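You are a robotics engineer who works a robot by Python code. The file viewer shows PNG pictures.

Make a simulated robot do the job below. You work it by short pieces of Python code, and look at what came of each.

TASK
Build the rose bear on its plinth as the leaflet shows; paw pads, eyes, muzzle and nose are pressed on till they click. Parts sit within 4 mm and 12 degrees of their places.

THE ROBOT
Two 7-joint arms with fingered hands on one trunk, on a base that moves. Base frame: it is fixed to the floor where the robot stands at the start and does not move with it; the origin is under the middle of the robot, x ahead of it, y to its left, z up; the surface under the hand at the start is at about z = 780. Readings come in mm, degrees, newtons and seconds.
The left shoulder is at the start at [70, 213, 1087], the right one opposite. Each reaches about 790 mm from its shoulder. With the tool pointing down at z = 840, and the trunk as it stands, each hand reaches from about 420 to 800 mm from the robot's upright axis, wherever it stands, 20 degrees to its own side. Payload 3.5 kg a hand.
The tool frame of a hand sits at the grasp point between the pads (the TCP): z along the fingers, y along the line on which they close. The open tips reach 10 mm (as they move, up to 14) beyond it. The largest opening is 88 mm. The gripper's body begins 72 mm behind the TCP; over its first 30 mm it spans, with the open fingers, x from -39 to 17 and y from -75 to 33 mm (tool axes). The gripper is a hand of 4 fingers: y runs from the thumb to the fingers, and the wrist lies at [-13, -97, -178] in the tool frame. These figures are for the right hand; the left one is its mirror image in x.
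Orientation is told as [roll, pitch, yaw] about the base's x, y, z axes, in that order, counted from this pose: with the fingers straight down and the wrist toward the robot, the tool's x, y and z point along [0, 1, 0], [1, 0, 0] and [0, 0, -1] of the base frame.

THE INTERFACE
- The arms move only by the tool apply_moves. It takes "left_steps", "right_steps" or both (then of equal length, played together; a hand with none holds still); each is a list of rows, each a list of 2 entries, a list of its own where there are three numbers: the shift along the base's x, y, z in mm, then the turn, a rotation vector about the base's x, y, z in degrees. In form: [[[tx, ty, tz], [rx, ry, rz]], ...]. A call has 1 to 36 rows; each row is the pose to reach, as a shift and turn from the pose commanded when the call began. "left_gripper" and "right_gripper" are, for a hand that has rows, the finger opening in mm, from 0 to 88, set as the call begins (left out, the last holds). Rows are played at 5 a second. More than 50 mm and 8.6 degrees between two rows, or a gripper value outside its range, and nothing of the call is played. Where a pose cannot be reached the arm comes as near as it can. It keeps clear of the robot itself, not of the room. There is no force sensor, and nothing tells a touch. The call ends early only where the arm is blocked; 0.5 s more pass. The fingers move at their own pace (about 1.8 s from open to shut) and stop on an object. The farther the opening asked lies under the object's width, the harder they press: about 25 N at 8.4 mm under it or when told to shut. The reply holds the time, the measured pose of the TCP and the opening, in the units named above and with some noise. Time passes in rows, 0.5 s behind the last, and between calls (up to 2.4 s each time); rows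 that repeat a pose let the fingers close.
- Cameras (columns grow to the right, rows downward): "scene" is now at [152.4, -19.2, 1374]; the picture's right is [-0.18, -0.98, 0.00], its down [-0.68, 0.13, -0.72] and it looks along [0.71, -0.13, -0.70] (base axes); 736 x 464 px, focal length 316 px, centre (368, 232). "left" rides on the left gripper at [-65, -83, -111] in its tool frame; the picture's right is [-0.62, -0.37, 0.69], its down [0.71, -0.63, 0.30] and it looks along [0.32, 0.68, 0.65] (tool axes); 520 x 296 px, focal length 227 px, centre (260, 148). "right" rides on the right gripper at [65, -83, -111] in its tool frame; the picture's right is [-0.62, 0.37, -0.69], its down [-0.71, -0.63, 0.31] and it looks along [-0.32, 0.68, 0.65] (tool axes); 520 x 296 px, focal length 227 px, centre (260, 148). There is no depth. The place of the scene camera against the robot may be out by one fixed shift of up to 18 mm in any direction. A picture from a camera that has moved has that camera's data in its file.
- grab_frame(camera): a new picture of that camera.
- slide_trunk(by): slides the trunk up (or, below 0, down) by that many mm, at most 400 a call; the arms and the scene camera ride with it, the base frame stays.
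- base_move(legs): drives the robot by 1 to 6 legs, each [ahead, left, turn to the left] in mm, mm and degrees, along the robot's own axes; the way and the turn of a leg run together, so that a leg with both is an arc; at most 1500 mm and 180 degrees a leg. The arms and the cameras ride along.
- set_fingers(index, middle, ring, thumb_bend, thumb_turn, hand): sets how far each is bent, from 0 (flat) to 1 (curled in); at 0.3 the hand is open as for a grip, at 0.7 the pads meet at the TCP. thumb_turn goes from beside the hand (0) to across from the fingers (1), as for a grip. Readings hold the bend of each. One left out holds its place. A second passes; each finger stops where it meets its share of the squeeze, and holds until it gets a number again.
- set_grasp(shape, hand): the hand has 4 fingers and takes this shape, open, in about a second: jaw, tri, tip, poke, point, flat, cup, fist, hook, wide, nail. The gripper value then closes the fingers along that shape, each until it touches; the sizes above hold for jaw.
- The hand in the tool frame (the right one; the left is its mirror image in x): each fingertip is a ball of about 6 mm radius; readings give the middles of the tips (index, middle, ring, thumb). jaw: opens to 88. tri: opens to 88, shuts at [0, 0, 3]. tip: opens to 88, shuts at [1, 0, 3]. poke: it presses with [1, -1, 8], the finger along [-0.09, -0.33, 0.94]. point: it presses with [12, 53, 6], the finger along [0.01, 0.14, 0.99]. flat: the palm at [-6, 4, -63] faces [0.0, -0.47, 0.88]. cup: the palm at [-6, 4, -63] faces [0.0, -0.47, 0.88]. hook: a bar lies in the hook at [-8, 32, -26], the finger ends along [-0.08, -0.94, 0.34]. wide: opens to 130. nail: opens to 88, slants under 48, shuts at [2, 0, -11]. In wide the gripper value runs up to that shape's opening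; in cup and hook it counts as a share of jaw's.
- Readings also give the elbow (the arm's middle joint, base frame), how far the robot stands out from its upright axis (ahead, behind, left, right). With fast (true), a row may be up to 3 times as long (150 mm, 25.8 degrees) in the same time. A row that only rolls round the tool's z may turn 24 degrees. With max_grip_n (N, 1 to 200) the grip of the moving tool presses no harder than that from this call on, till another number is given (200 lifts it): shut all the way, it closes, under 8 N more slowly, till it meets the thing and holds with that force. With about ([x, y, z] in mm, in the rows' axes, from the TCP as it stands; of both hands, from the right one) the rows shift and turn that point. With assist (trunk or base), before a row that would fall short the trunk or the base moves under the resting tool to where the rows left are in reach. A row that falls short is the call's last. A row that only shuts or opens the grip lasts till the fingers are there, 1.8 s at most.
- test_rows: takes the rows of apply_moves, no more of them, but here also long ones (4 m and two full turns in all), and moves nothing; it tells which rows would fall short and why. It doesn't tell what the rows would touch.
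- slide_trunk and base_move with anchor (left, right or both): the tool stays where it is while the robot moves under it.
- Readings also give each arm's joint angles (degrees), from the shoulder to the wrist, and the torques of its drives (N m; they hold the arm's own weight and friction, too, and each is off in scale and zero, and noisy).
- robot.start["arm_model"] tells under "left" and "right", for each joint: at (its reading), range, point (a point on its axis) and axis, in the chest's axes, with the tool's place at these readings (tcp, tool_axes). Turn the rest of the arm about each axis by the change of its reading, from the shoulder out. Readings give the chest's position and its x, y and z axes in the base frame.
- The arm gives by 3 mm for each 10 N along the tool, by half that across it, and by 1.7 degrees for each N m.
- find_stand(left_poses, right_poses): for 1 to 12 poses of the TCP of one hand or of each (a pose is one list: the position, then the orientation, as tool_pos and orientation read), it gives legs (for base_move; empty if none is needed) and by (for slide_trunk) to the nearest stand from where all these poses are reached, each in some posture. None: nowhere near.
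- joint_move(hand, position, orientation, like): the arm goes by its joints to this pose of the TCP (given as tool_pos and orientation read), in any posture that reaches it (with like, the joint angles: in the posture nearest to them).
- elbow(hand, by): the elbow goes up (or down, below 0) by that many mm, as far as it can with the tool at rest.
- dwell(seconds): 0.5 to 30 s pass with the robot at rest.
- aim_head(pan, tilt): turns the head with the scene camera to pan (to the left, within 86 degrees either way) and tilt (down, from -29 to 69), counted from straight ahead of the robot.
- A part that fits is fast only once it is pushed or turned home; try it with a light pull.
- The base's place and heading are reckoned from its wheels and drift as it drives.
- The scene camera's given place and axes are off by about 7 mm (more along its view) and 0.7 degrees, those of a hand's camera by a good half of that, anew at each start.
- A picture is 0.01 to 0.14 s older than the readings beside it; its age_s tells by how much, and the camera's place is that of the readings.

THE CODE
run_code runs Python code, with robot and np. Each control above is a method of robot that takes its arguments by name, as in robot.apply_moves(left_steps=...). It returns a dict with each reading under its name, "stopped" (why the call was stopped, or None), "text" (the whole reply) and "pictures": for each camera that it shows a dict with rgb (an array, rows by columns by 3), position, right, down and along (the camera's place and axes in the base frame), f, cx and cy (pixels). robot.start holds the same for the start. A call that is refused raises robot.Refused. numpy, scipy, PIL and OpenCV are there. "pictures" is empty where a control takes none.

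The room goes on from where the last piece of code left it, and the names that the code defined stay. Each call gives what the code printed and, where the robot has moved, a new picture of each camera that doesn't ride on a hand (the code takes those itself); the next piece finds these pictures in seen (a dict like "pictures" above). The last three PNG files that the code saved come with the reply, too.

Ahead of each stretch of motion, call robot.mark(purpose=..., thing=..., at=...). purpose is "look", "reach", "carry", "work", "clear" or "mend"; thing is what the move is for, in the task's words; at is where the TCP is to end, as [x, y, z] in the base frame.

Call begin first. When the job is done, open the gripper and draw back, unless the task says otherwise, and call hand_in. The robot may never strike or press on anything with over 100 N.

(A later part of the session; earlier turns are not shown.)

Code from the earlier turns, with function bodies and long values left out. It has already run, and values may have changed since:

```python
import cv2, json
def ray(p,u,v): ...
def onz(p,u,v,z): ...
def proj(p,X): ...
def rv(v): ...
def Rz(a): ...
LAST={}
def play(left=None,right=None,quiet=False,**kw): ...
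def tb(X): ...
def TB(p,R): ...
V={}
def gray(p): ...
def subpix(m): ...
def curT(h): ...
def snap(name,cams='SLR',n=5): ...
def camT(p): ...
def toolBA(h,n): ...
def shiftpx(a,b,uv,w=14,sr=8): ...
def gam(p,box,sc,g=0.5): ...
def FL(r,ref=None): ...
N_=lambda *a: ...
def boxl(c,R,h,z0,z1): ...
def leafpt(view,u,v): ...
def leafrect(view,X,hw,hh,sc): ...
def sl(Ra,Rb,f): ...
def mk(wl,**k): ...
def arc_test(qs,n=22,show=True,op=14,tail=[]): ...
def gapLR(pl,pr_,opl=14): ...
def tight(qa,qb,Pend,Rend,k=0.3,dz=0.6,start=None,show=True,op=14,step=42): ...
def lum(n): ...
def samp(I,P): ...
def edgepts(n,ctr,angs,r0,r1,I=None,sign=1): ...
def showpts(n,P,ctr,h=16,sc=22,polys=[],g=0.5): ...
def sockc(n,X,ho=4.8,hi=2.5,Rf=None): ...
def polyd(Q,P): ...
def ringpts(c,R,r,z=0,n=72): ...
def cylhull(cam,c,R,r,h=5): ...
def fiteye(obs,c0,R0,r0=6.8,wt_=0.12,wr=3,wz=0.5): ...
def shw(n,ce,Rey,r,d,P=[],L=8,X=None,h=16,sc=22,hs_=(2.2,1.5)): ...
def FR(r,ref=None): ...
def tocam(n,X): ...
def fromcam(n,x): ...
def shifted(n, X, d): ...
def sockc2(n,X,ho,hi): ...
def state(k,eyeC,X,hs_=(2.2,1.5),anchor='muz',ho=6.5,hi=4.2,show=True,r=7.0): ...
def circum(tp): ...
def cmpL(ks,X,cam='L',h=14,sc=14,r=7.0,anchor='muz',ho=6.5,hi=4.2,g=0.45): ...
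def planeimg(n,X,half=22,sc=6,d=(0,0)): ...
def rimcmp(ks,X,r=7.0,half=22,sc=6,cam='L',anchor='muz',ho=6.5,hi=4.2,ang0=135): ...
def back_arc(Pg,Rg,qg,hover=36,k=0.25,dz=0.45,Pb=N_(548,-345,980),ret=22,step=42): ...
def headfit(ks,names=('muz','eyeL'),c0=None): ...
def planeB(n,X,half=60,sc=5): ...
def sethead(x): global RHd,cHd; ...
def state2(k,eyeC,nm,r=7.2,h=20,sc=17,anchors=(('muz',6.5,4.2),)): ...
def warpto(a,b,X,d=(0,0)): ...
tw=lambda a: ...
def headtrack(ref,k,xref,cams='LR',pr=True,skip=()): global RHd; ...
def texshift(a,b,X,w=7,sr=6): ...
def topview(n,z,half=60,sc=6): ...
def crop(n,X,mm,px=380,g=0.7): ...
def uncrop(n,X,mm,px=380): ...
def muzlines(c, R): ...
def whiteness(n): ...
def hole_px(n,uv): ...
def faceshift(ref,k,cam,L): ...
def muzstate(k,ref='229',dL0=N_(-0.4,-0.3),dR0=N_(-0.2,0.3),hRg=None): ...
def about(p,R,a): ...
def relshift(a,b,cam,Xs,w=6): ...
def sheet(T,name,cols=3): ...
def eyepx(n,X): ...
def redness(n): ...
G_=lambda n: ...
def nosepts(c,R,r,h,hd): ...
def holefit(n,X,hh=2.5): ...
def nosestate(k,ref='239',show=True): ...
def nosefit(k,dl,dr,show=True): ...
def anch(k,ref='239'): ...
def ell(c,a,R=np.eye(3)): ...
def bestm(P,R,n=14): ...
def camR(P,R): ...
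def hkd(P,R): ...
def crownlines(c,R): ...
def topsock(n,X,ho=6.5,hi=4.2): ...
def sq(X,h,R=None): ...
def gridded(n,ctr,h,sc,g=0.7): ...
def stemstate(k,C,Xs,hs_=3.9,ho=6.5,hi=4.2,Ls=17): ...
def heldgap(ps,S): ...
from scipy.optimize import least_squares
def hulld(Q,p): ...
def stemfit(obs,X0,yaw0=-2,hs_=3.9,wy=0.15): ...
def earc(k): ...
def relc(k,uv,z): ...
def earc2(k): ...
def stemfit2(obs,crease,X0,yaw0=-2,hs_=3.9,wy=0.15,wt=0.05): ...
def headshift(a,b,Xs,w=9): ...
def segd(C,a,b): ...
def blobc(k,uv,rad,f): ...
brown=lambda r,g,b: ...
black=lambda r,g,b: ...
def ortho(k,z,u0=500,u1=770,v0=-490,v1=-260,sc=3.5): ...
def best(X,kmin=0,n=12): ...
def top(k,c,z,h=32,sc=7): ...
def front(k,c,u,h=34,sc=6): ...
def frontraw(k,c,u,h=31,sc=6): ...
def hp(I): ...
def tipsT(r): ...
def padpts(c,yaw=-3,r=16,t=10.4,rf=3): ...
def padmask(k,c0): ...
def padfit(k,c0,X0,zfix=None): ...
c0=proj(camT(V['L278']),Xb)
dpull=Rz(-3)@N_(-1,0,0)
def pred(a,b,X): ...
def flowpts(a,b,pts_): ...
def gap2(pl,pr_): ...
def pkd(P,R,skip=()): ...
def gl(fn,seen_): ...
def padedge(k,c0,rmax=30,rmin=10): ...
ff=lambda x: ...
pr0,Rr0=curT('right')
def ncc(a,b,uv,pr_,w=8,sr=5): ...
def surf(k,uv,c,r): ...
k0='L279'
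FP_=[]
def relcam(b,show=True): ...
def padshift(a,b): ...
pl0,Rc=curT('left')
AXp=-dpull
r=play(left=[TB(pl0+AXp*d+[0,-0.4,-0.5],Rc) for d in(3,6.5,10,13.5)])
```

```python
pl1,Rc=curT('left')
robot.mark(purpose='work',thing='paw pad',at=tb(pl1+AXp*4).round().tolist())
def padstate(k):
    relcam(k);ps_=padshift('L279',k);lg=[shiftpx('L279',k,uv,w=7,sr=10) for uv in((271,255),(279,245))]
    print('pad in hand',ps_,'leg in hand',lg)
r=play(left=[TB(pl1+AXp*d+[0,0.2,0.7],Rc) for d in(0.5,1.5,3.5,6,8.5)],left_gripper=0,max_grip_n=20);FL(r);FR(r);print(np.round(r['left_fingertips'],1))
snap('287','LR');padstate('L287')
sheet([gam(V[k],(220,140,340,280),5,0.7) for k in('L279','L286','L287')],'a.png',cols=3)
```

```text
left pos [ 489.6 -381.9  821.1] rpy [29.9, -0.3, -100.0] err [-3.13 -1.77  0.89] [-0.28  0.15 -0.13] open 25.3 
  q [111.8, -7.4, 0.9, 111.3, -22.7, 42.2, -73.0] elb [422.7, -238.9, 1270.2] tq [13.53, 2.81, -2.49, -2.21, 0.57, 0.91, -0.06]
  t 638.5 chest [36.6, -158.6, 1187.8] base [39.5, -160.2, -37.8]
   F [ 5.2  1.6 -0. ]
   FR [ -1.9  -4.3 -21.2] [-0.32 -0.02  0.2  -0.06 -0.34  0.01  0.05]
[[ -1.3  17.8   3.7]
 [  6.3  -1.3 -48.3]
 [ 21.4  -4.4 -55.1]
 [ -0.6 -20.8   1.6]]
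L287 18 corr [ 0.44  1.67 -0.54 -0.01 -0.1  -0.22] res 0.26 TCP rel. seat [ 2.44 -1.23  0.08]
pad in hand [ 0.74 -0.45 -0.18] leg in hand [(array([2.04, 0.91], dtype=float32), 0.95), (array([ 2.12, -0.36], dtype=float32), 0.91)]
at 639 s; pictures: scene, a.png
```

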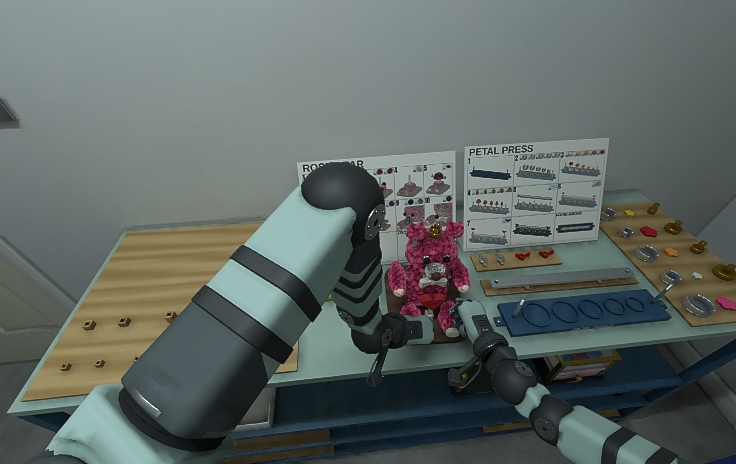

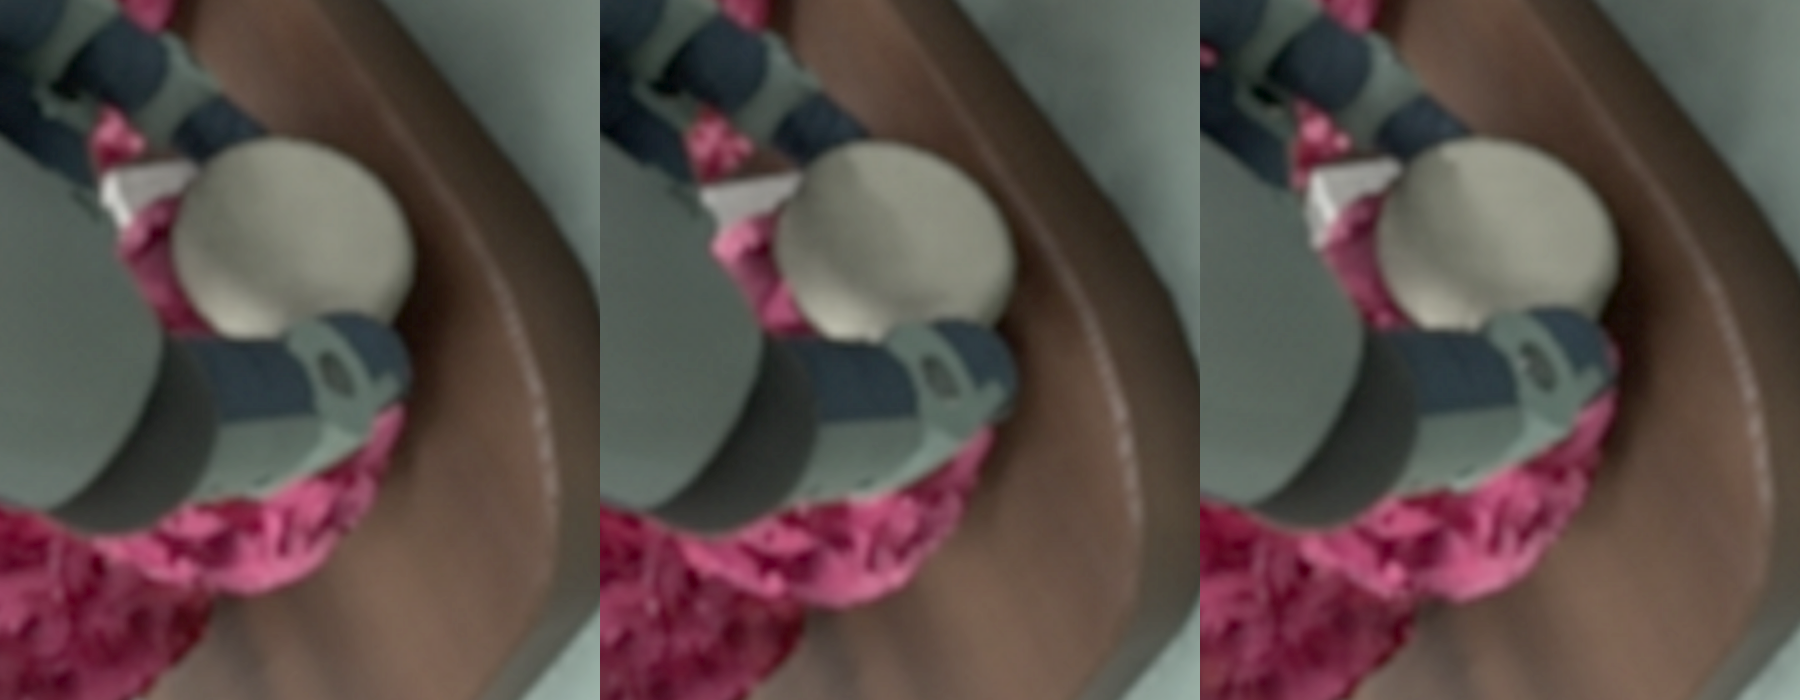

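```python
r=play(left=[TB(pl1+AXp*d+[0,0.4,0.7],Rc) for d in(11.5,14.5)]);FL(r);FR(r);print(np.round(r['left_fingertips'],1))
snap('288','LR');padstate('L288')
print('plinth in R',shiftpx('R285','R288',(165,180)),shiftpx('R285','R288',(230,115)))
sheet([gam(V[k],(220,140,340,280),5,0.7) for k in('L279','L287','L288')],'a.png',cols=3)
```

```text
left pos [ 491.2 -381.9  821.1] rpy [29.5, -0.3, -100.1] err [-7.46 -0.94  0.89] [-0.21  0.54 -0.23] open 23.4 
  q [111.7, -7.2, 0.6, 110.5, -23.4, 40.9, -73.2] elb [424.1, -237.1, 1268.7] tq [15.3, 4.53, -4.7, -4.82, 1.67, 1.92, -0.21]
  t 639.4 chest [35.1, -157.2, 1187.6] base [39.5, -160.2, -37.8]
   F [12.9  0.8 -1.8]
   FR [ -3.   -3.8 -20.4] [-0.44 -0.04  0.21 -0.11 -0.58 -0.04  0.05]
[[ -1.   18.2   2.3]
 [  6.3  -1.3 -48.3]
 [ 21.4  -4.4 -55.1]
 [ -2.6 -19.    1.3]]
L288 17 corr [ 0.02 -0.1  -0.49  0.05 -0.1   0.05] res 0.26 TCP rel. seat [ 3.04 -2.22  0.38]
pad in hand [ 1.3  -1.77 -0.31] leg in hand [(array([3.35, 1.42], dtype=float32), 0.86), (array([ 3.42, -0.63], dtype=float32), 0.85)]
plinth in R (array([-1.37,  1.51], dtype=float32), 0.92) (array([-0.8 ,  1.12], dtype=float32), 0.91)
at 639 s; pictures: scene, a.png
```

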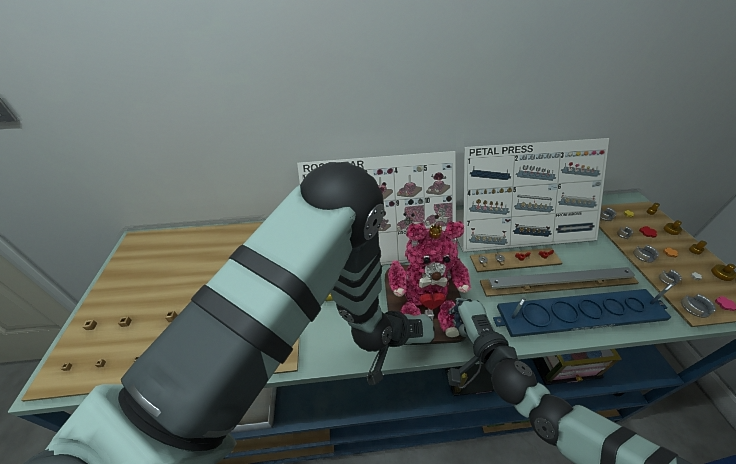

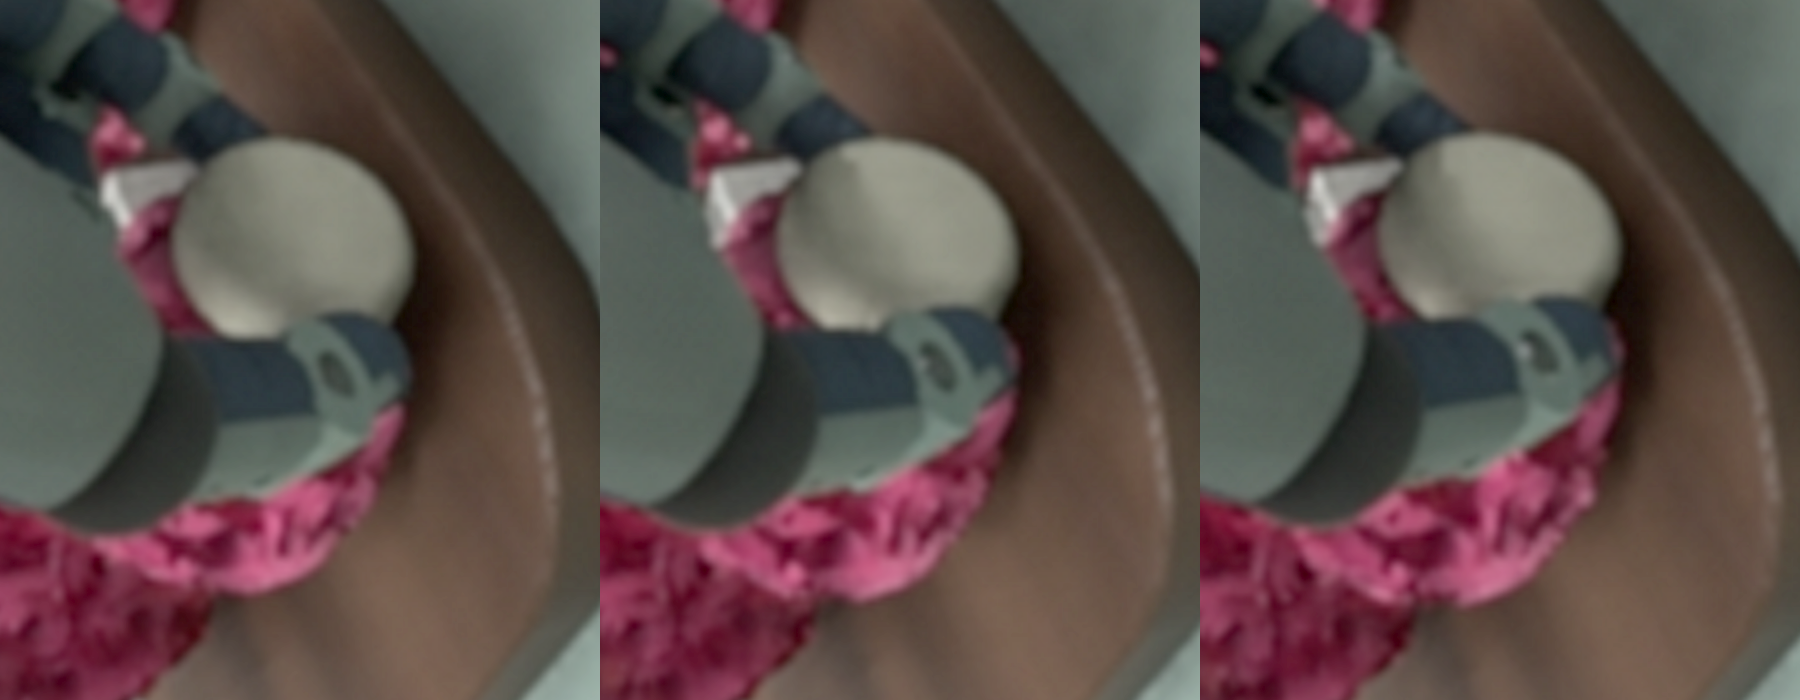

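```python
r=play(left=[TB(pl1+AXp*d+[0,0.8,0.5],Rc) for d in(17.5,20)]);FL(r);FR(r);print(np.round(r['left_fingertips'],1))
snap('289','LR');padstate('L289')
r=play(left=[TB(pl1+AXp*d+[0,0.5,0.7],Rc) for d in(14,8,4.5)]);FL(r);FR(r);print(np.round(r['left_fingertips'],1))
snap('290','LR');padstate('L290')
sheet([gam(V[k],(220,140,340,280),5,0.7) for k in('L279','L289','L290')],'a.png',cols=3)
```

```text
left pos [ 494.1 -382.3  820.2] rpy [29.4, -0.3, -100.3] err [-10.03  -0.79   0.19] [-0.19  0.64 -0.43] open 23.5 
  q [111.5, -6.9, 0.2, 109.8, -23.9, 40.1, -73.4] elb [422.2, -233.8, 1269.5] tq [16.53, 5.58, -5.83, -6.13, 2.14, 2.46, -0.33]
  t 640.1 chest [34.0, -157.1, 1188.1] base [39.5, -160.2, -37.8]
   F [16.5  1.  -1.4]
   FR [ -2.3  -3.8 -20. ] [-0.23 -0.02  0.14 -0.05 -0.27 -0.02  0.03]
[[ -1.   18.2   2.3]
 [  6.3  -1.3 -48.3]
 [ 21.4  -4.4 -55.1]
 [ -2.6 -19.    1.3]]
L289 17 corr [-3.39 -1.01  0.12 -0.13 -0.06  0.58] res 0.35 TCP rel. seat [ 3.56 -2.12  0.33]
pad in hand [ 1.18 -2.27 -0.19] leg in hand [(array([2.91, 1.07], dtype=float32), 0.9), (array([ 3.08, -1.08], dtype=float32), 0.88)]
left pos [ 489.6 -379.8  821. ] rpy [30.4, -0.3, -99.8] err [ 0.78 -0.65  0.79] [-0.36 -0.34  0.07] open 22.6 
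  q [111.7, -7.7, 1.1, 111.9, -22.3, 43.3, -72.9] elb [417.3, -237.0, 1269.0] tq [11.55, 0.25, 0.69, 0.49, -0.76, -0.11, 0.19]
  t 642.0 chest [37.8, -158.1, 1188.1] base [39.6, -160.2, -37.8]
   F [-3.7  0.7  1.4]
   FR [ -3.1  -3.2 -22.5] [-0.4  -0.01  0.34 -0.03 -0.27  0.06  0.05]
[[  0.6  17.9   3.5]
 [  7.9  -1.8 -50.4]
 [ 21.4  -4.4 -55.1]
 [  2.  -18.6   2.1]]
L290 19 corr [-2.68  0.48  0.27 -0.03  0.01  0.24] res 0.26 TCP rel. seat [-0.07  0.19 -0.47]
pad in hand [-1.58  1.63 -0.82] leg in hand [(array([-2.13,  0.21], dtype=float32), 0.97), (array([-1.95,  0.25], dtype=float32), 0.92)]
at 642 s; pictures: scene, a.png
```

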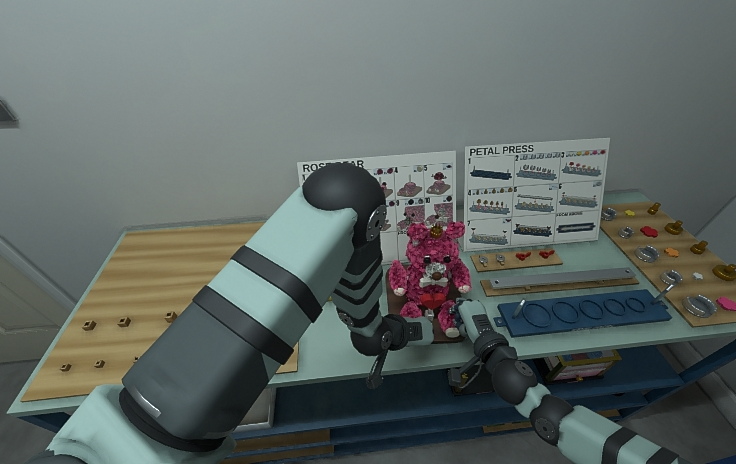

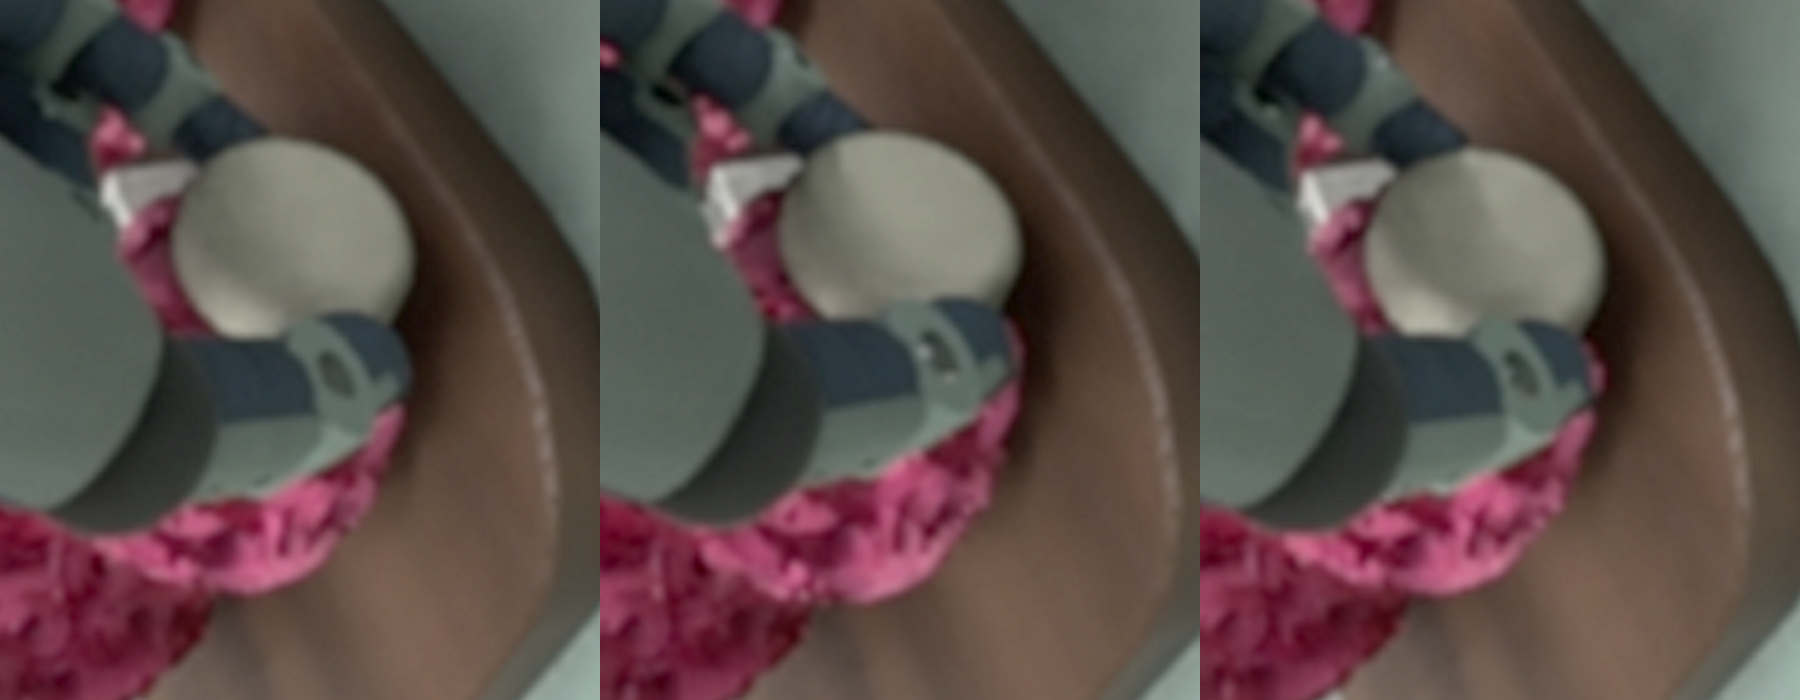

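```python
r=play(left=[TB(pl1+AXp*d+[0,0.5,1.0],Rc) for d in(3.3,2.2)]);FL(r);FR(r);print(np.round(r['left_fingertips'],1))
snap('291','LR');padstate('L291')
sheet([gam(V[k],(220,140,340,280),5,0.7) for k in('L279','L290','L291')],'a.png',cols=3)
```

```text
left pos [ 487.8 -379.   822.1] rpy [30.3, -0.2, -99.8] err [ 1.24 -0.24  1.59] [-0.25 -0.26  0.07] open 25.8 
  q [111.8, -7.8, 1.2, 112.1, -22.1, 43.2, -72.7] elb [420.5, -238.6, 1271.9] tq [12.75, 1.57, -0.12, -0.64, -0.46, 0.46, 0.07]
  t 643.7 chest [36.7, -158.1, 1186.9] base [39.6, -160.2, -37.8]
   F [-0.7  1.   2.3]
   FR [ -2.1  -3.3 -22.4] [-0.32 -0.02  0.22 -0.04 -0.31  0.03  0.01]
[[ -0.7  17.6   2.6]
 [  7.9  -1.8 -50.4]
 [ 21.4  -4.4 -55.1]
 [ -1.4 -20.9   2. ]]
L291 19 corr [-0.23 -1.05 -0.09  0.04  0.11  0.16] res 0.26 TCP rel. seat [-1.91  0.29 -0.1 ]
pad in hand [ 0.62  1.47 -0.33] leg in hand [(array([-1.53,  1.71], dtype=float32), 0.94), (array([-0.98,  2.21], dtype=float32), 0.88)]
at 644 s; pictures: scene, a.png
```

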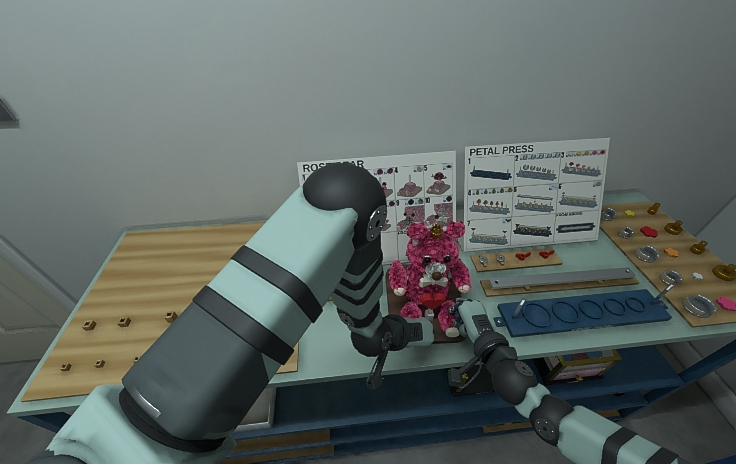

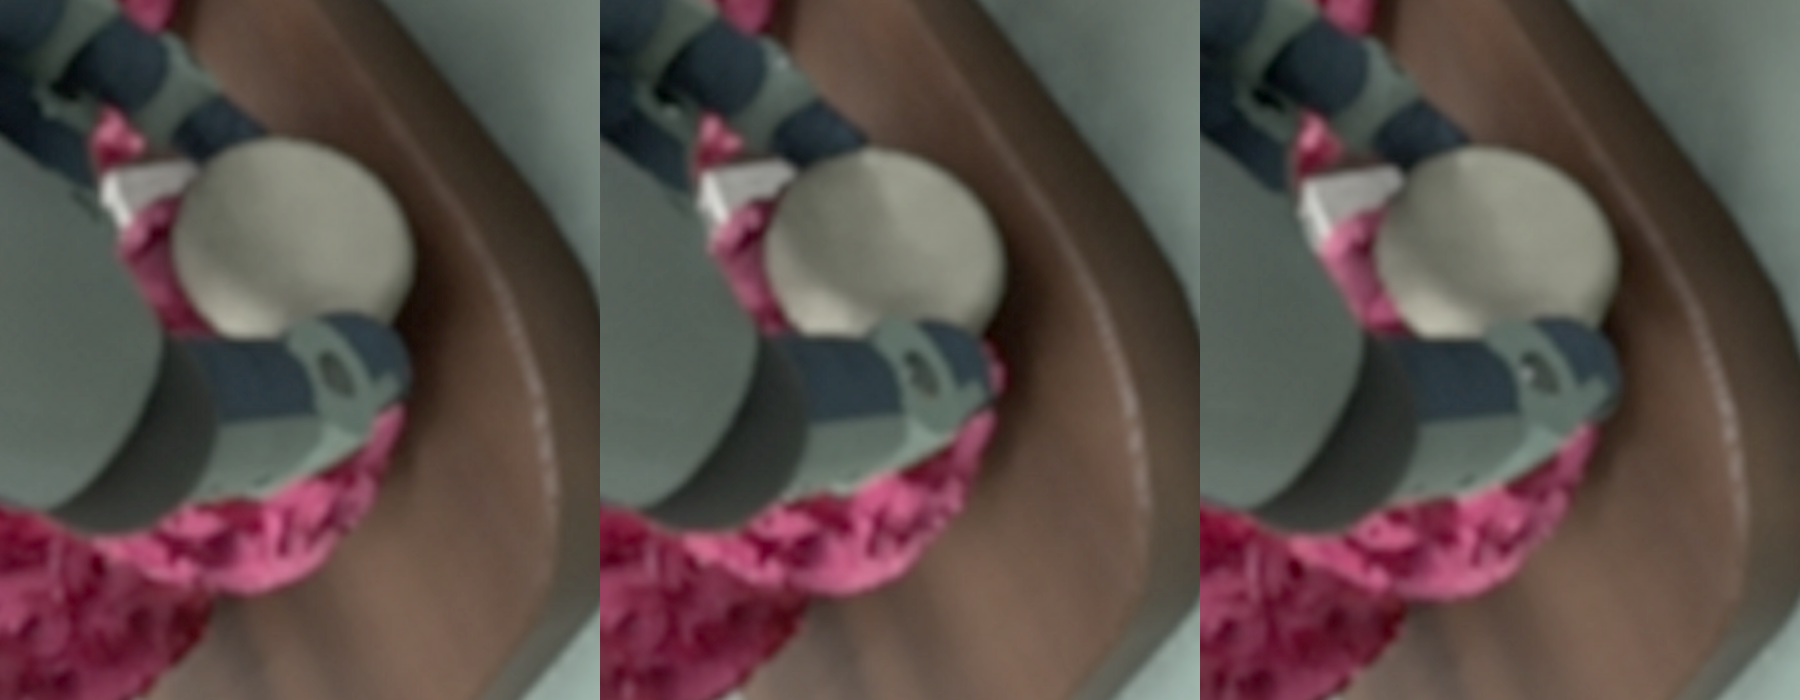

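```python
for b in('R287','R288','R289','R290','R291'):
    print(b,'socket',shiftpx('R285',b,(168,182))[0],'heart',shiftpx('R285',b,(215,110))[0],'nose',shiftpx('R285',b,(298,42))[0],'padR',shiftpx('R285',b,(208,232))[0],'table/fixture',shiftpx('R285',b,(345,262))[0],'leaflet',shiftpx('R285',b,(345,95))[0])
sheet([gam(V[k],(60,0,380,296),2.9,0.7) for k in('R285','R291')],'a.png',cols=2)
sheet([gam(V[k],(238,168,278,218),7,0.6) for k in('L278','L279','L280','L281','L286','L287','L288','L289','L290','L291')],'b.png',cols=5)
```

```text
R287 socket [-1.3   1.77] heart [0.02 0.11] nose [-0.05  0.07] padR [-1.23  3.13] table/fixture [0.67 1.17] leaflet [0.1  0.21]
R288 socket [-1.26  1.65] heart [0.04 0.14] nose [-0.08  0.1 ] padR [-1.06  2.71] table/fixture [0.48 0.84] leaflet [0.04 0.3 ]
R289 socket [-0.1   0.71] heart [-1.01  1.86] nose [-0.39  1.61] padR [-0.93  0.32] table/fixture [0.11 1.12] leaflet [-0.06  0.94]
R290 socket [-2.18  2.74] heart [-0.9  1.2] nose [-0.74  1.35] padR [-3.06  3.95] table/fixture [0.22 1.74] leaflet [-0.1  0.8]
R291 socket [-2.09  2.56] heart [-2.97  3.71] nose [-0.76  1.8 ] padR [-2.78  3.25] table/fixture [0.03 1.84] leaflet [-0.35  1.02]
at 644 s; pictures: a.png, b.png
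```

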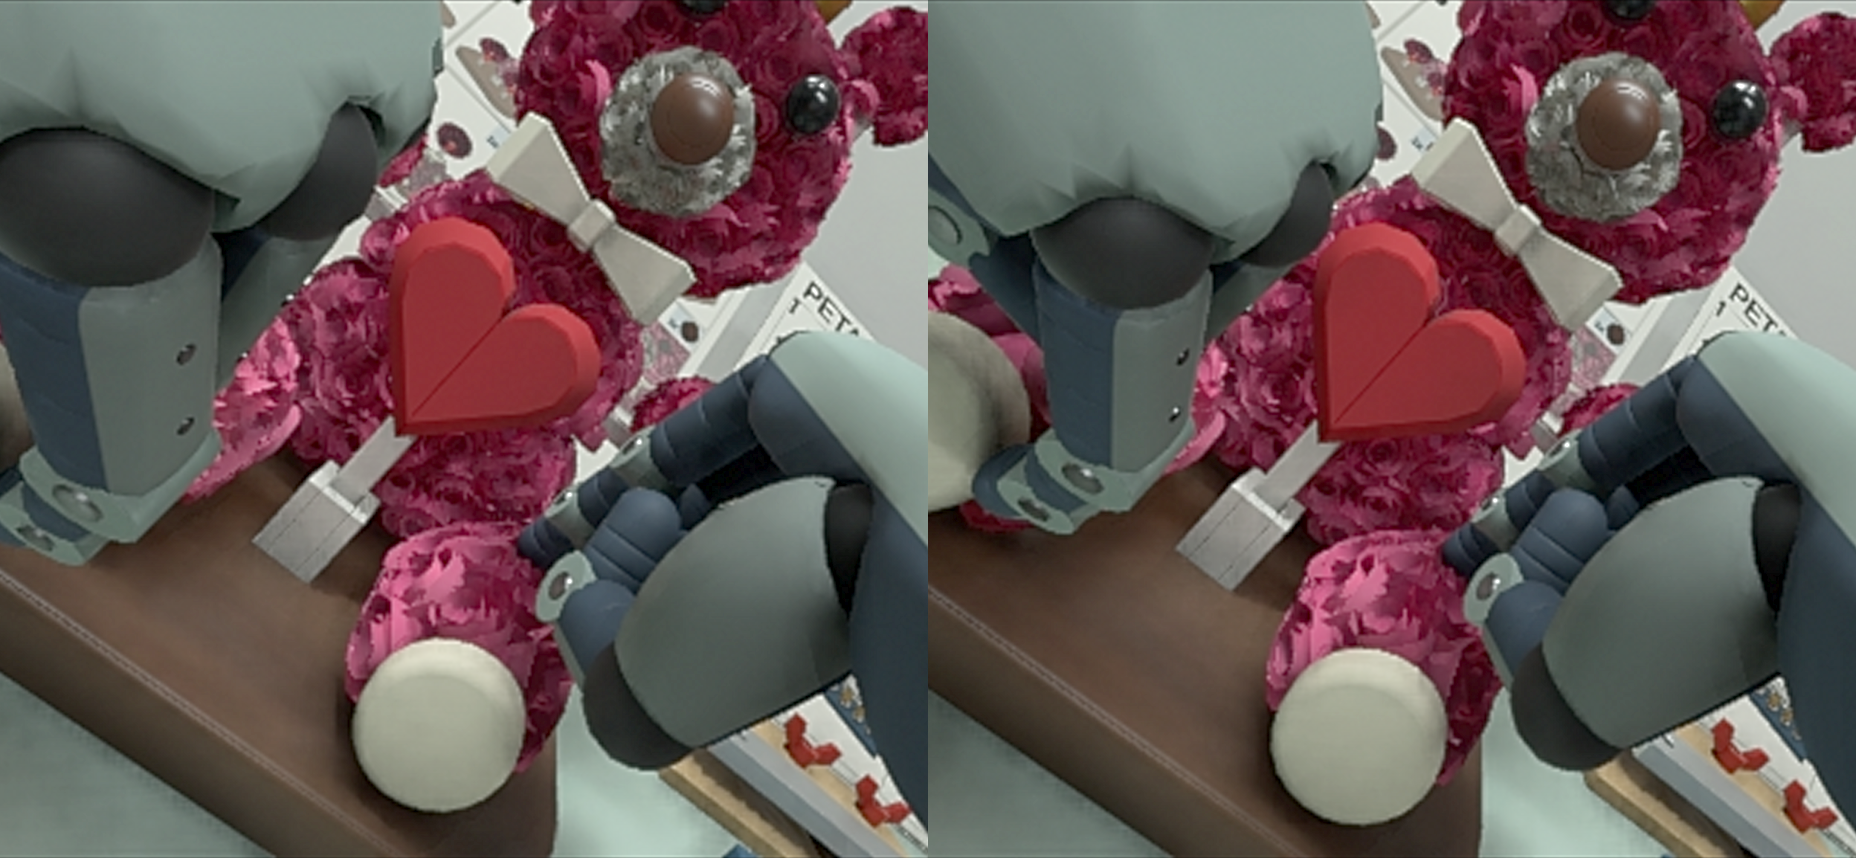

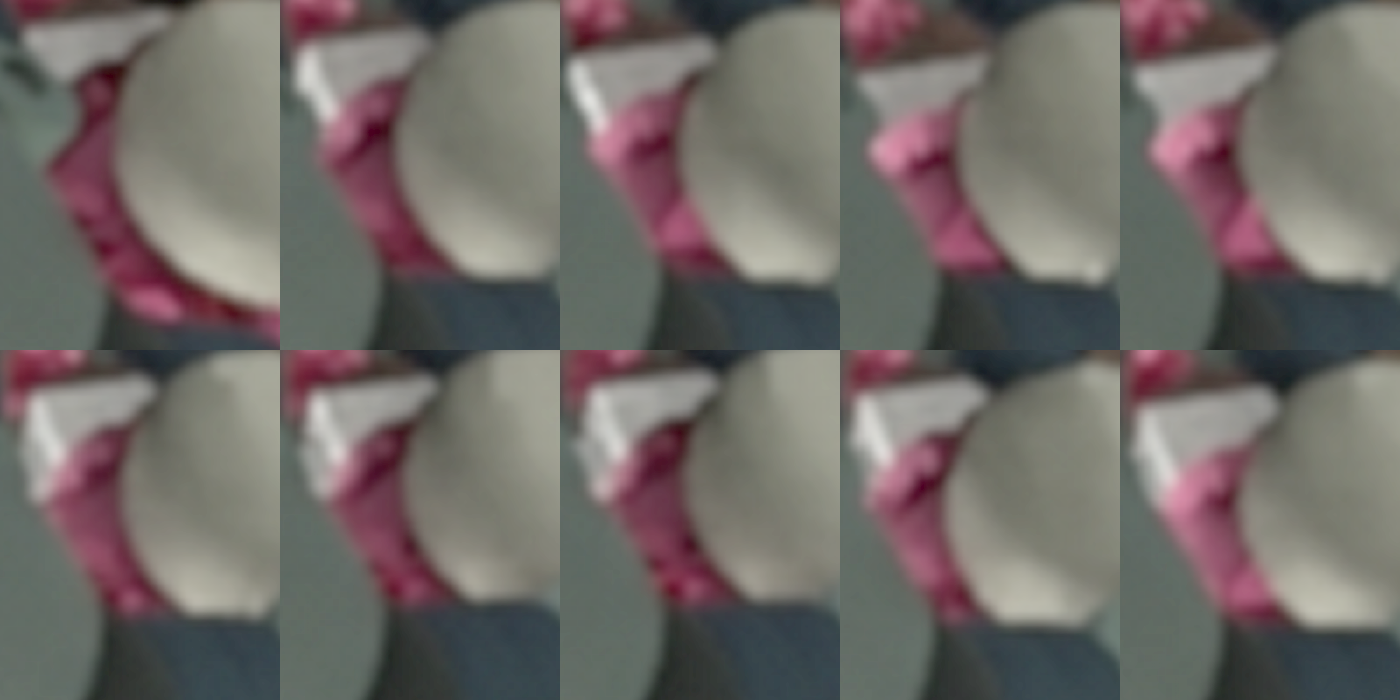

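```python
robot.mark(purpose='mend',thing='paw pad',at=tb(pl1+AXp*8).round().tolist())
off=np.array([0,0.5,0.6])
r=play(left=[TB(pl1+AXp*d+off,Rc) for d in(-2,-7,-11,-12,-10,-6,-2,1.5)],left_gripper=0,max_grip_n=10);FL(r);print(np.round(r['left_fingertips'],1))
tqL0=np.array(r['left_joint torques'])
snap('292','LR');padstate('L292')
sheet([gam(V[k],(238,168,278,218),7,0.6) for k in('L279','L286','L291','L292')]+[gam(V[k],(50,85,130,185),3.5,0.7) for k in('R287','R290','R291','R292')],'b.png',cols=4)
```

```text
left pos [ 486.9 -379.3  820.7] rpy [30.3, 0.0, -99.8] err [ 1.03 -0.66  0.59] [-0.05 -0.3   0.07] open 25.7 
  q [111.9, -8.0, 1.3, 112.2, -22.0, 43.4, -72.5] elb [421.4, -240.1, 1269.6] tq [13.21, 1.18, -0.01, -0.45, -0.45, 0.47, 0.1]
  t 645.9 chest [36.9, -158.2, 1186.9] base [39.6, -160.2, -37.8]
   F [-1.6  1.4  4.1]
[[  0.4  17.8   3.1]
 [  6.6  -2.4 -48.8]
 [ 21.1  -4.1 -53.7]
 [  0.2 -20.9   3.1]]
L292 19 corr [-0.78  0.93 -0.09  0.05  0.1   0.21] res 0.34 TCP rel. seat [-2.58 -0.13 -0.29]
pad in hand [ 0.53  1.53 -0.36] leg in hand [(array([-1.59,  2.47], dtype=float32), 0.93), (array([-1.6 ,  3.26], dtype=float32), 0.84)]
at 646 s; pictures: scene, b.png
```

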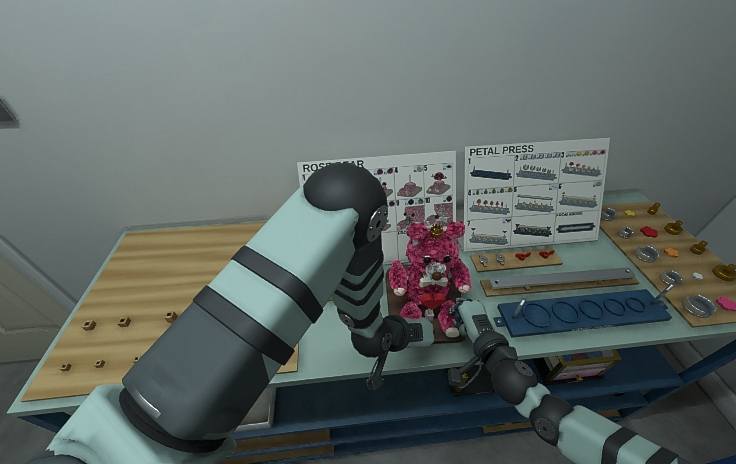

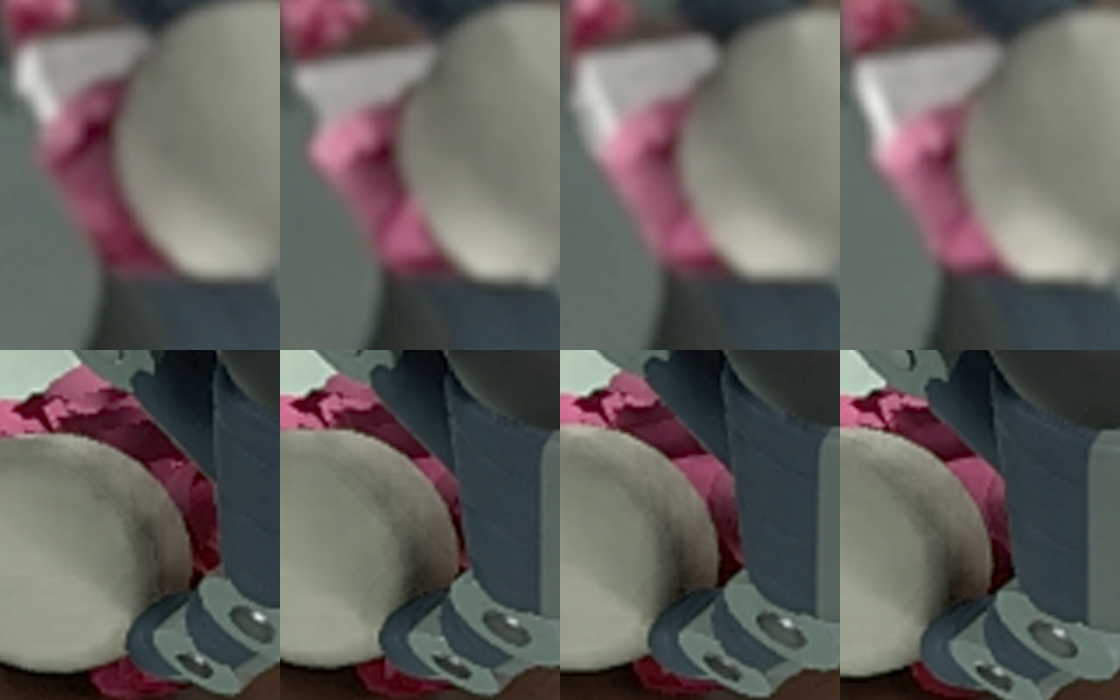

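```python
robot.mark(purpose='work',thing='paw pad',at=tb(pl1+AXp*8).round().tolist())
def gapR(k,ref='R287'):
    a=shiftpx(ref,k,(72,101),w=7,sr=12);I=V[k]['rgb'].astype(np.float32);ch_=(I[...,0]-I[...,1])/(I[...,0]+I[...,1]+1)
    I0=V[ref]['rgb'].astype(np.float32);ch0=(I0[...,0]-I0[...,1])/(I0[...,0]+I0[...,1]+1)
    def edge(c_,o_):
        out=[]
        for p_,d_ in[((70,122),(0.35,-0.94)),((80,126),(0.6,-0.8)),((88,134),(0.8,-0.6))]:
            s=np.arange(-8,20,0.1);P=(np.array(p_)+o_+s[:,None]*np.array(d_)-0.5).astype(np.float32);g=cv2.remap(c_,P[:,0][None],P[:,1][None],cv2.INTER_LINEAR)[0];out.append(s[np.argmax(g>0.25)])
        return np.array(out)
    return a,(edge(ch0,np.zeros(2))-edge(ch_,a[0])).round(1)
for k in('R288','R289','R290','R291','R292','R286'): print(k,gapR(k))
seq=[]
for i,d in enumerate((3,4.5,6,7.5)):
    r=play(left=[TB(pl1+AXp*d+off,Rc)],quiet=True);k='%d'%(293+i);print('cmd',d);f=FL(r);snap(k,'LR',3);seq.append(k)
    relcam('L'+k);print('   gap px',gapR('R'+k))
    if f[0]>6: break
sheet([gam(V['L'+k],(238,168,278,218),7,0.6) for k in seq]+[gam(V['R'+k],(50,85,130,185),3.5,0.7) for k in seq],'b.png',cols=len(seq))
```

```text
R288 ((array([1.68, 0.99], dtype=float32), 0.93), array([ 0.5, -0.6, -0.8]))
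R289 ((array([6.57, 0.24], dtype=float32), 0.88), array([ 0.3, -0.3,  0. ]))
R290 ((array([-1.45, -1.3 ], dtype=float32), 0.86), array([0.3, 0.6, 1.6]))
R291 ((array([-1.01, -2.05], dtype=float32), 0.83), array([3.1, 5.5, 7.2]))
R292 ((array([-1.99, -1.96], dtype=float32), 0.83), array([4.1, 6.8, 8.7]))
R286 ((array([-6.3 , -4.96], dtype=float32), 0.71), array([ 5.9,  8.6, 10.3]))
cmd 3
   F [ 1.9 -0.9 -2.3]
L293 19 corr [-3.95  0.42  0.8  -0.08  0.1   0.44] res 0.31 TCP rel. seat [-2.48 -0.27 -0.03]
   gap px ((array([-2.01, -1.82], dtype=float32), 0.9), array([2.8, 5.3, 6.8]))
cmd 4.5
   F [ 1.7 -0.9 -2.2]
L294 19 corr [-2.14  0.51 -0.8  -0.04  0.06  0.29] res 0.29 TCP rel. seat [-0.66 -0.05 -0.04]
   gap px ((array([-2.1 , -1.82], dtype=float32), 0.87), array([1. , 3.1, 4.5]))
cmd 6
   F [ 2.3 -0.3 -1.8]
L295 19 corr [-0.72  0.86  0.19 -0.02 -0.07  0.45] res 0.23 TCP rel. seat [ 0.6  -0.11 -0.74]
   gap px ((array([-1.58, -1.6 ], dtype=float32), 0.85), array([1.6, 3.2, 4.5]))
cmd 7.5
   F [ 4.3 -0.6 -2.7]
L296 17 corr [-4.41  0.52 -0.49  0.    0.04  0.48] res 0.24 TCP rel. seat [ 1.25 -0.69 -0.24]
   gap px ((array([-0.15, -0.29], dtype=float32), 0.9), array([1.2, 2.2, 2.6]))
at 648 s; pictures: scene, b.png
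```

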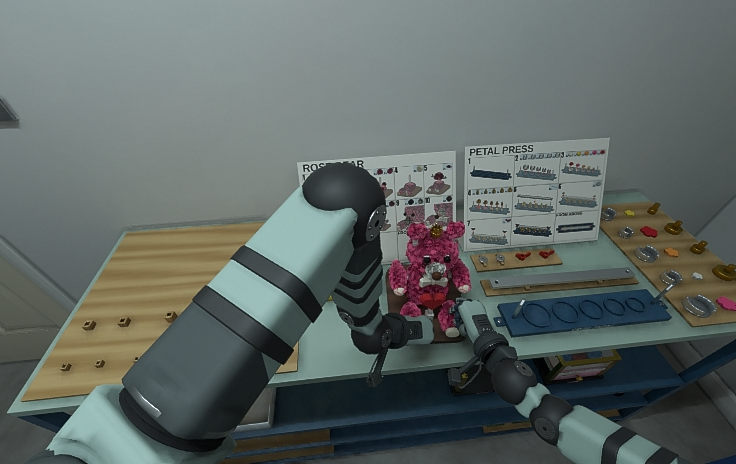

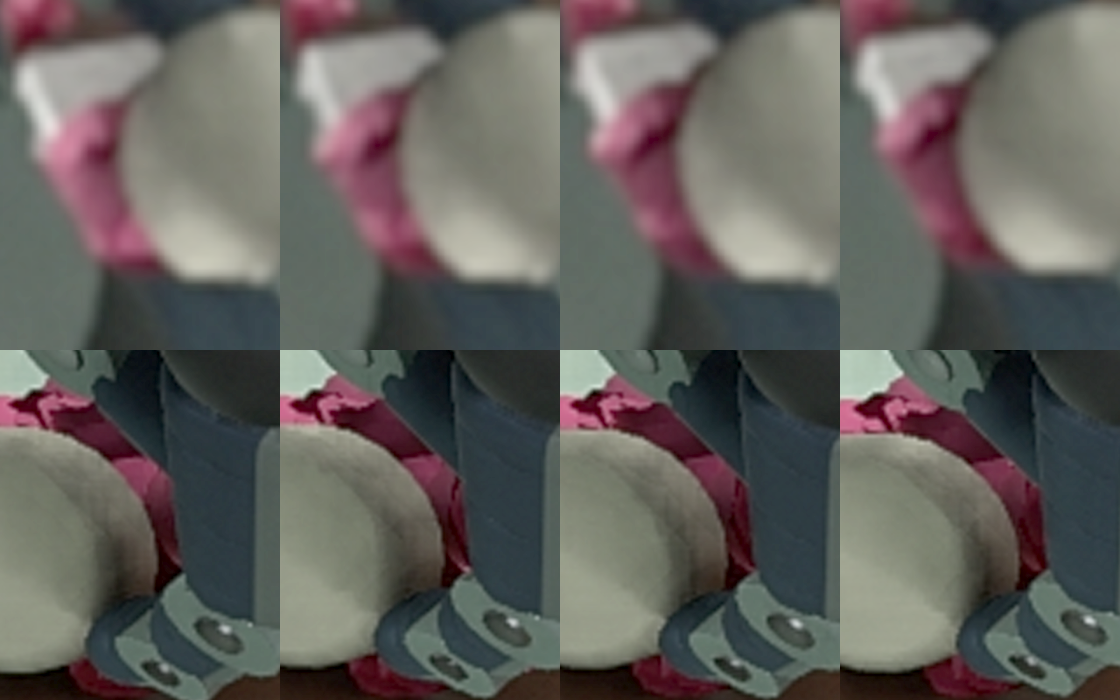

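```python
for i,d in enumerate((9,10.5,12)):
    r=play(left=[TB(pl1+AXp*d+off,Rc)],quiet=True);k='%d'%(297+i);print('cmd',d);f=FL(r);snap(k,'LR',3);seq.append(k)
    relcam('L'+k);g_=gapR('R'+k);print('   gap px',g_,'pad in hand',padshift('L279','L'+k))
    if g_[1][2]<0.5 and f[0]>6.5: break
sq_=seq[3:]
sheet([gam(V['L'+k],(238,168,278,218),7,0.6) for k in sq_]+[gam(V['R'+k],(50,85,130,185),3.5,0.7) for k in sq_],'b.png',cols=len(sq_))
```

```text
cmd 9
   F [ 6.5  0.  -1.8]
L297 18 corr [-2.51  0.33 -1.41 -0.04 -0.09  0.23] res 0.3 TCP rel. seat [ 2.1  -1.26 -0.33]
   gap px ((array([0.97, 0.27], dtype=float32), 0.93), array([0.6, 0.1, 0.7])) pad in hand [ 0.15  0.1  -0.26]
cmd 10.5
   F [ 7.5  0.  -3.5]
L298 18 corr [-2.95 -0.04 -1.54 -0.04 -0.16  0.33] res 0.39 TCP rel. seat [ 2.34 -1.69 -0.64]
   gap px ((array([1.4 , 0.31], dtype=float32), 0.9), array([ 0.3, -0.2, -0.3])) pad in hand [-0.17  0.13 -0.3 ]
at 649 s; pictures: scene, b.png
```

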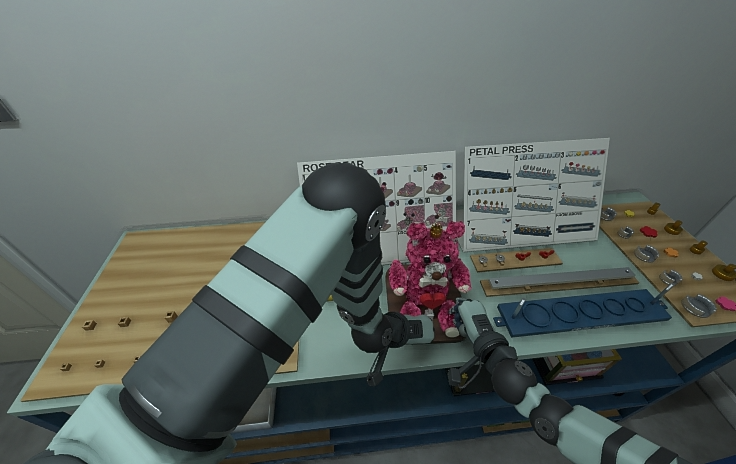

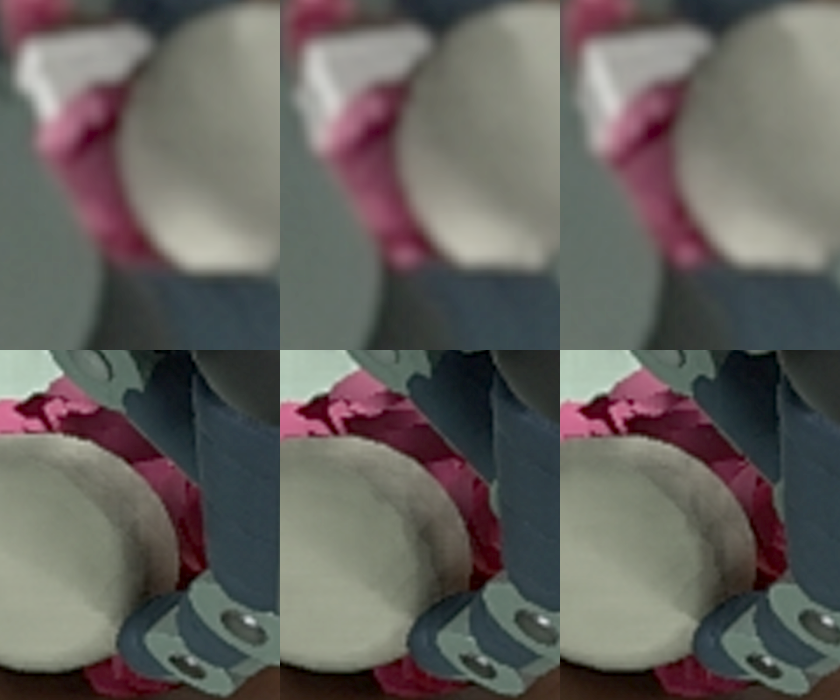

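```python
r=play(left=[TB(pl1+AXp*d+off,Rc) for d in(13,14.5)],quiet=True);FL(r);snap('299','LR',3);print('   gap px',gapR('R299'))
r=play(left=[TB(pl1+AXp*d+off,Rc) for d in(11,8,6)],quiet=True);f=FL(r);snap('300','LR',3);relcam('L300');print('   gap px',gapR('R300'),np.round(r['left_fingertips'],1),r['left_joint torques'])
sq_=['292','298','299','300']
sheet([gam(V['L'+k],(238,168,278,218),7,0.6) for k in sq_]+[gam(V['R'+k],(50,85,130,185),3.5,0.7) for k in sq_],'b.png',cols=len(sq_))
```

```text
F [12.9 -1.  -3.7]
   gap px ((array([2.36, 0.74], dtype=float32), 0.92), array([ 0.2, -0.4, -0.1]))
   F [ 1.3  0.7 -1. ]
L300 19 corr [-1.63  0.93  1.25 -0.08  0.07  0.4 ] res 0.36 TCP rel. seat [ 1.71 -1.11 -0.21]
   gap px ((array([-0.05, -0.05], dtype=float32), 0.97), array([ 0.1, -0.2,  0.3])) [[  0.4  17.8   3.1]
 [  6.7  -2.1 -48.6]
 [ 21.3  -4.5 -54.7]
 [ -0.4 -20.6   3.2]] [13.12, 1.24, -0.84, -0.53, 0.07, 0.59, 0.05]
at 651 s; pictures: scene, b.png
```

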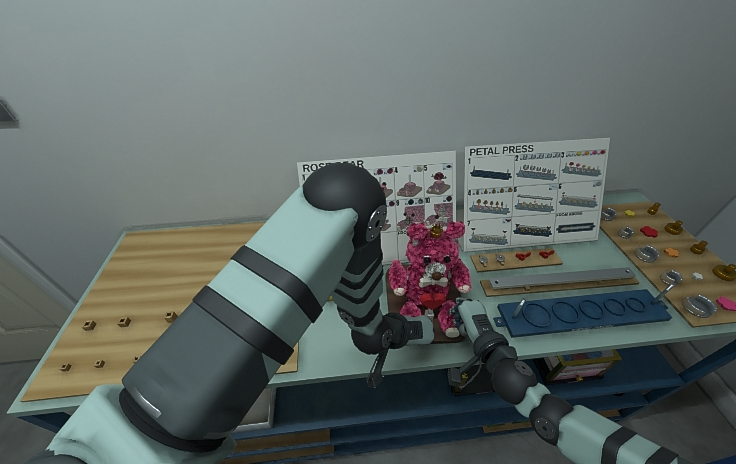

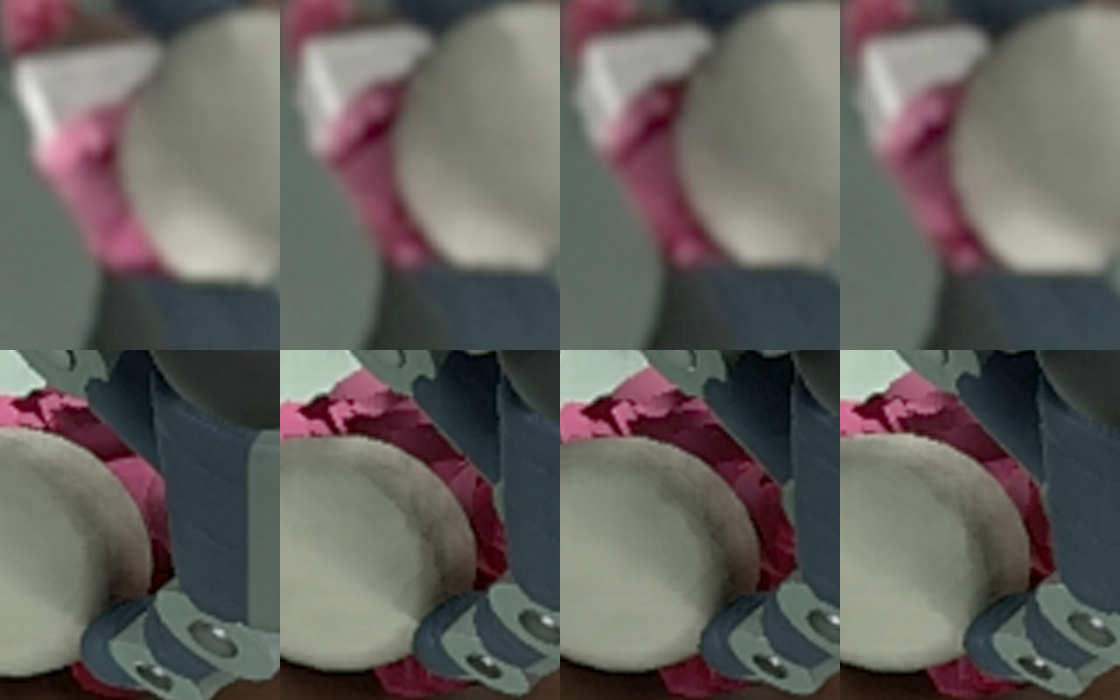

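```python
r=play(left=[TB(pl1+AXp*4.4+off,Rc)],quiet=True);f=FL(r);snap('301','LR',3);relcam('L301');print('   gap px',gapR('R301'),np.round(r['left_fingertips'],1),r['left_joint torques'],padshift('L279','L301'))
sq_=['292','294','300','301']
sheet([gam(V['L'+k],(238,168,278,218),7,0.6) for k in sq_]+[gam(V['R'+k],(50,85,130,185),3.5,0.7) for k in sq_],'b.png',cols=len(sq_))
```

```text
F [-1.9  0.8  0.2]
L301 19 corr [-2.72 -0.75  0.1  -0.1   0.09  0.48] res 0.29 TCP rel. seat [ 0.11 -0.78 -0.92]
   gap px ((array([-2.39, -0.21], dtype=float32), 0.92), array([0.2, 0.3, 0.8])) [[  0.4  17.8   3.1]
 [  6.7  -2.1 -48.6]
 [ 21.3  -4.5 -54.7]
 [  1.  -20.2   2.4]] [12.63, 0.44, 0.2, 0.42, -0.39, 0.17, 0.18] [-1.31  1.29 -0.65]
at 652 s; pictures: scene, b.png
```

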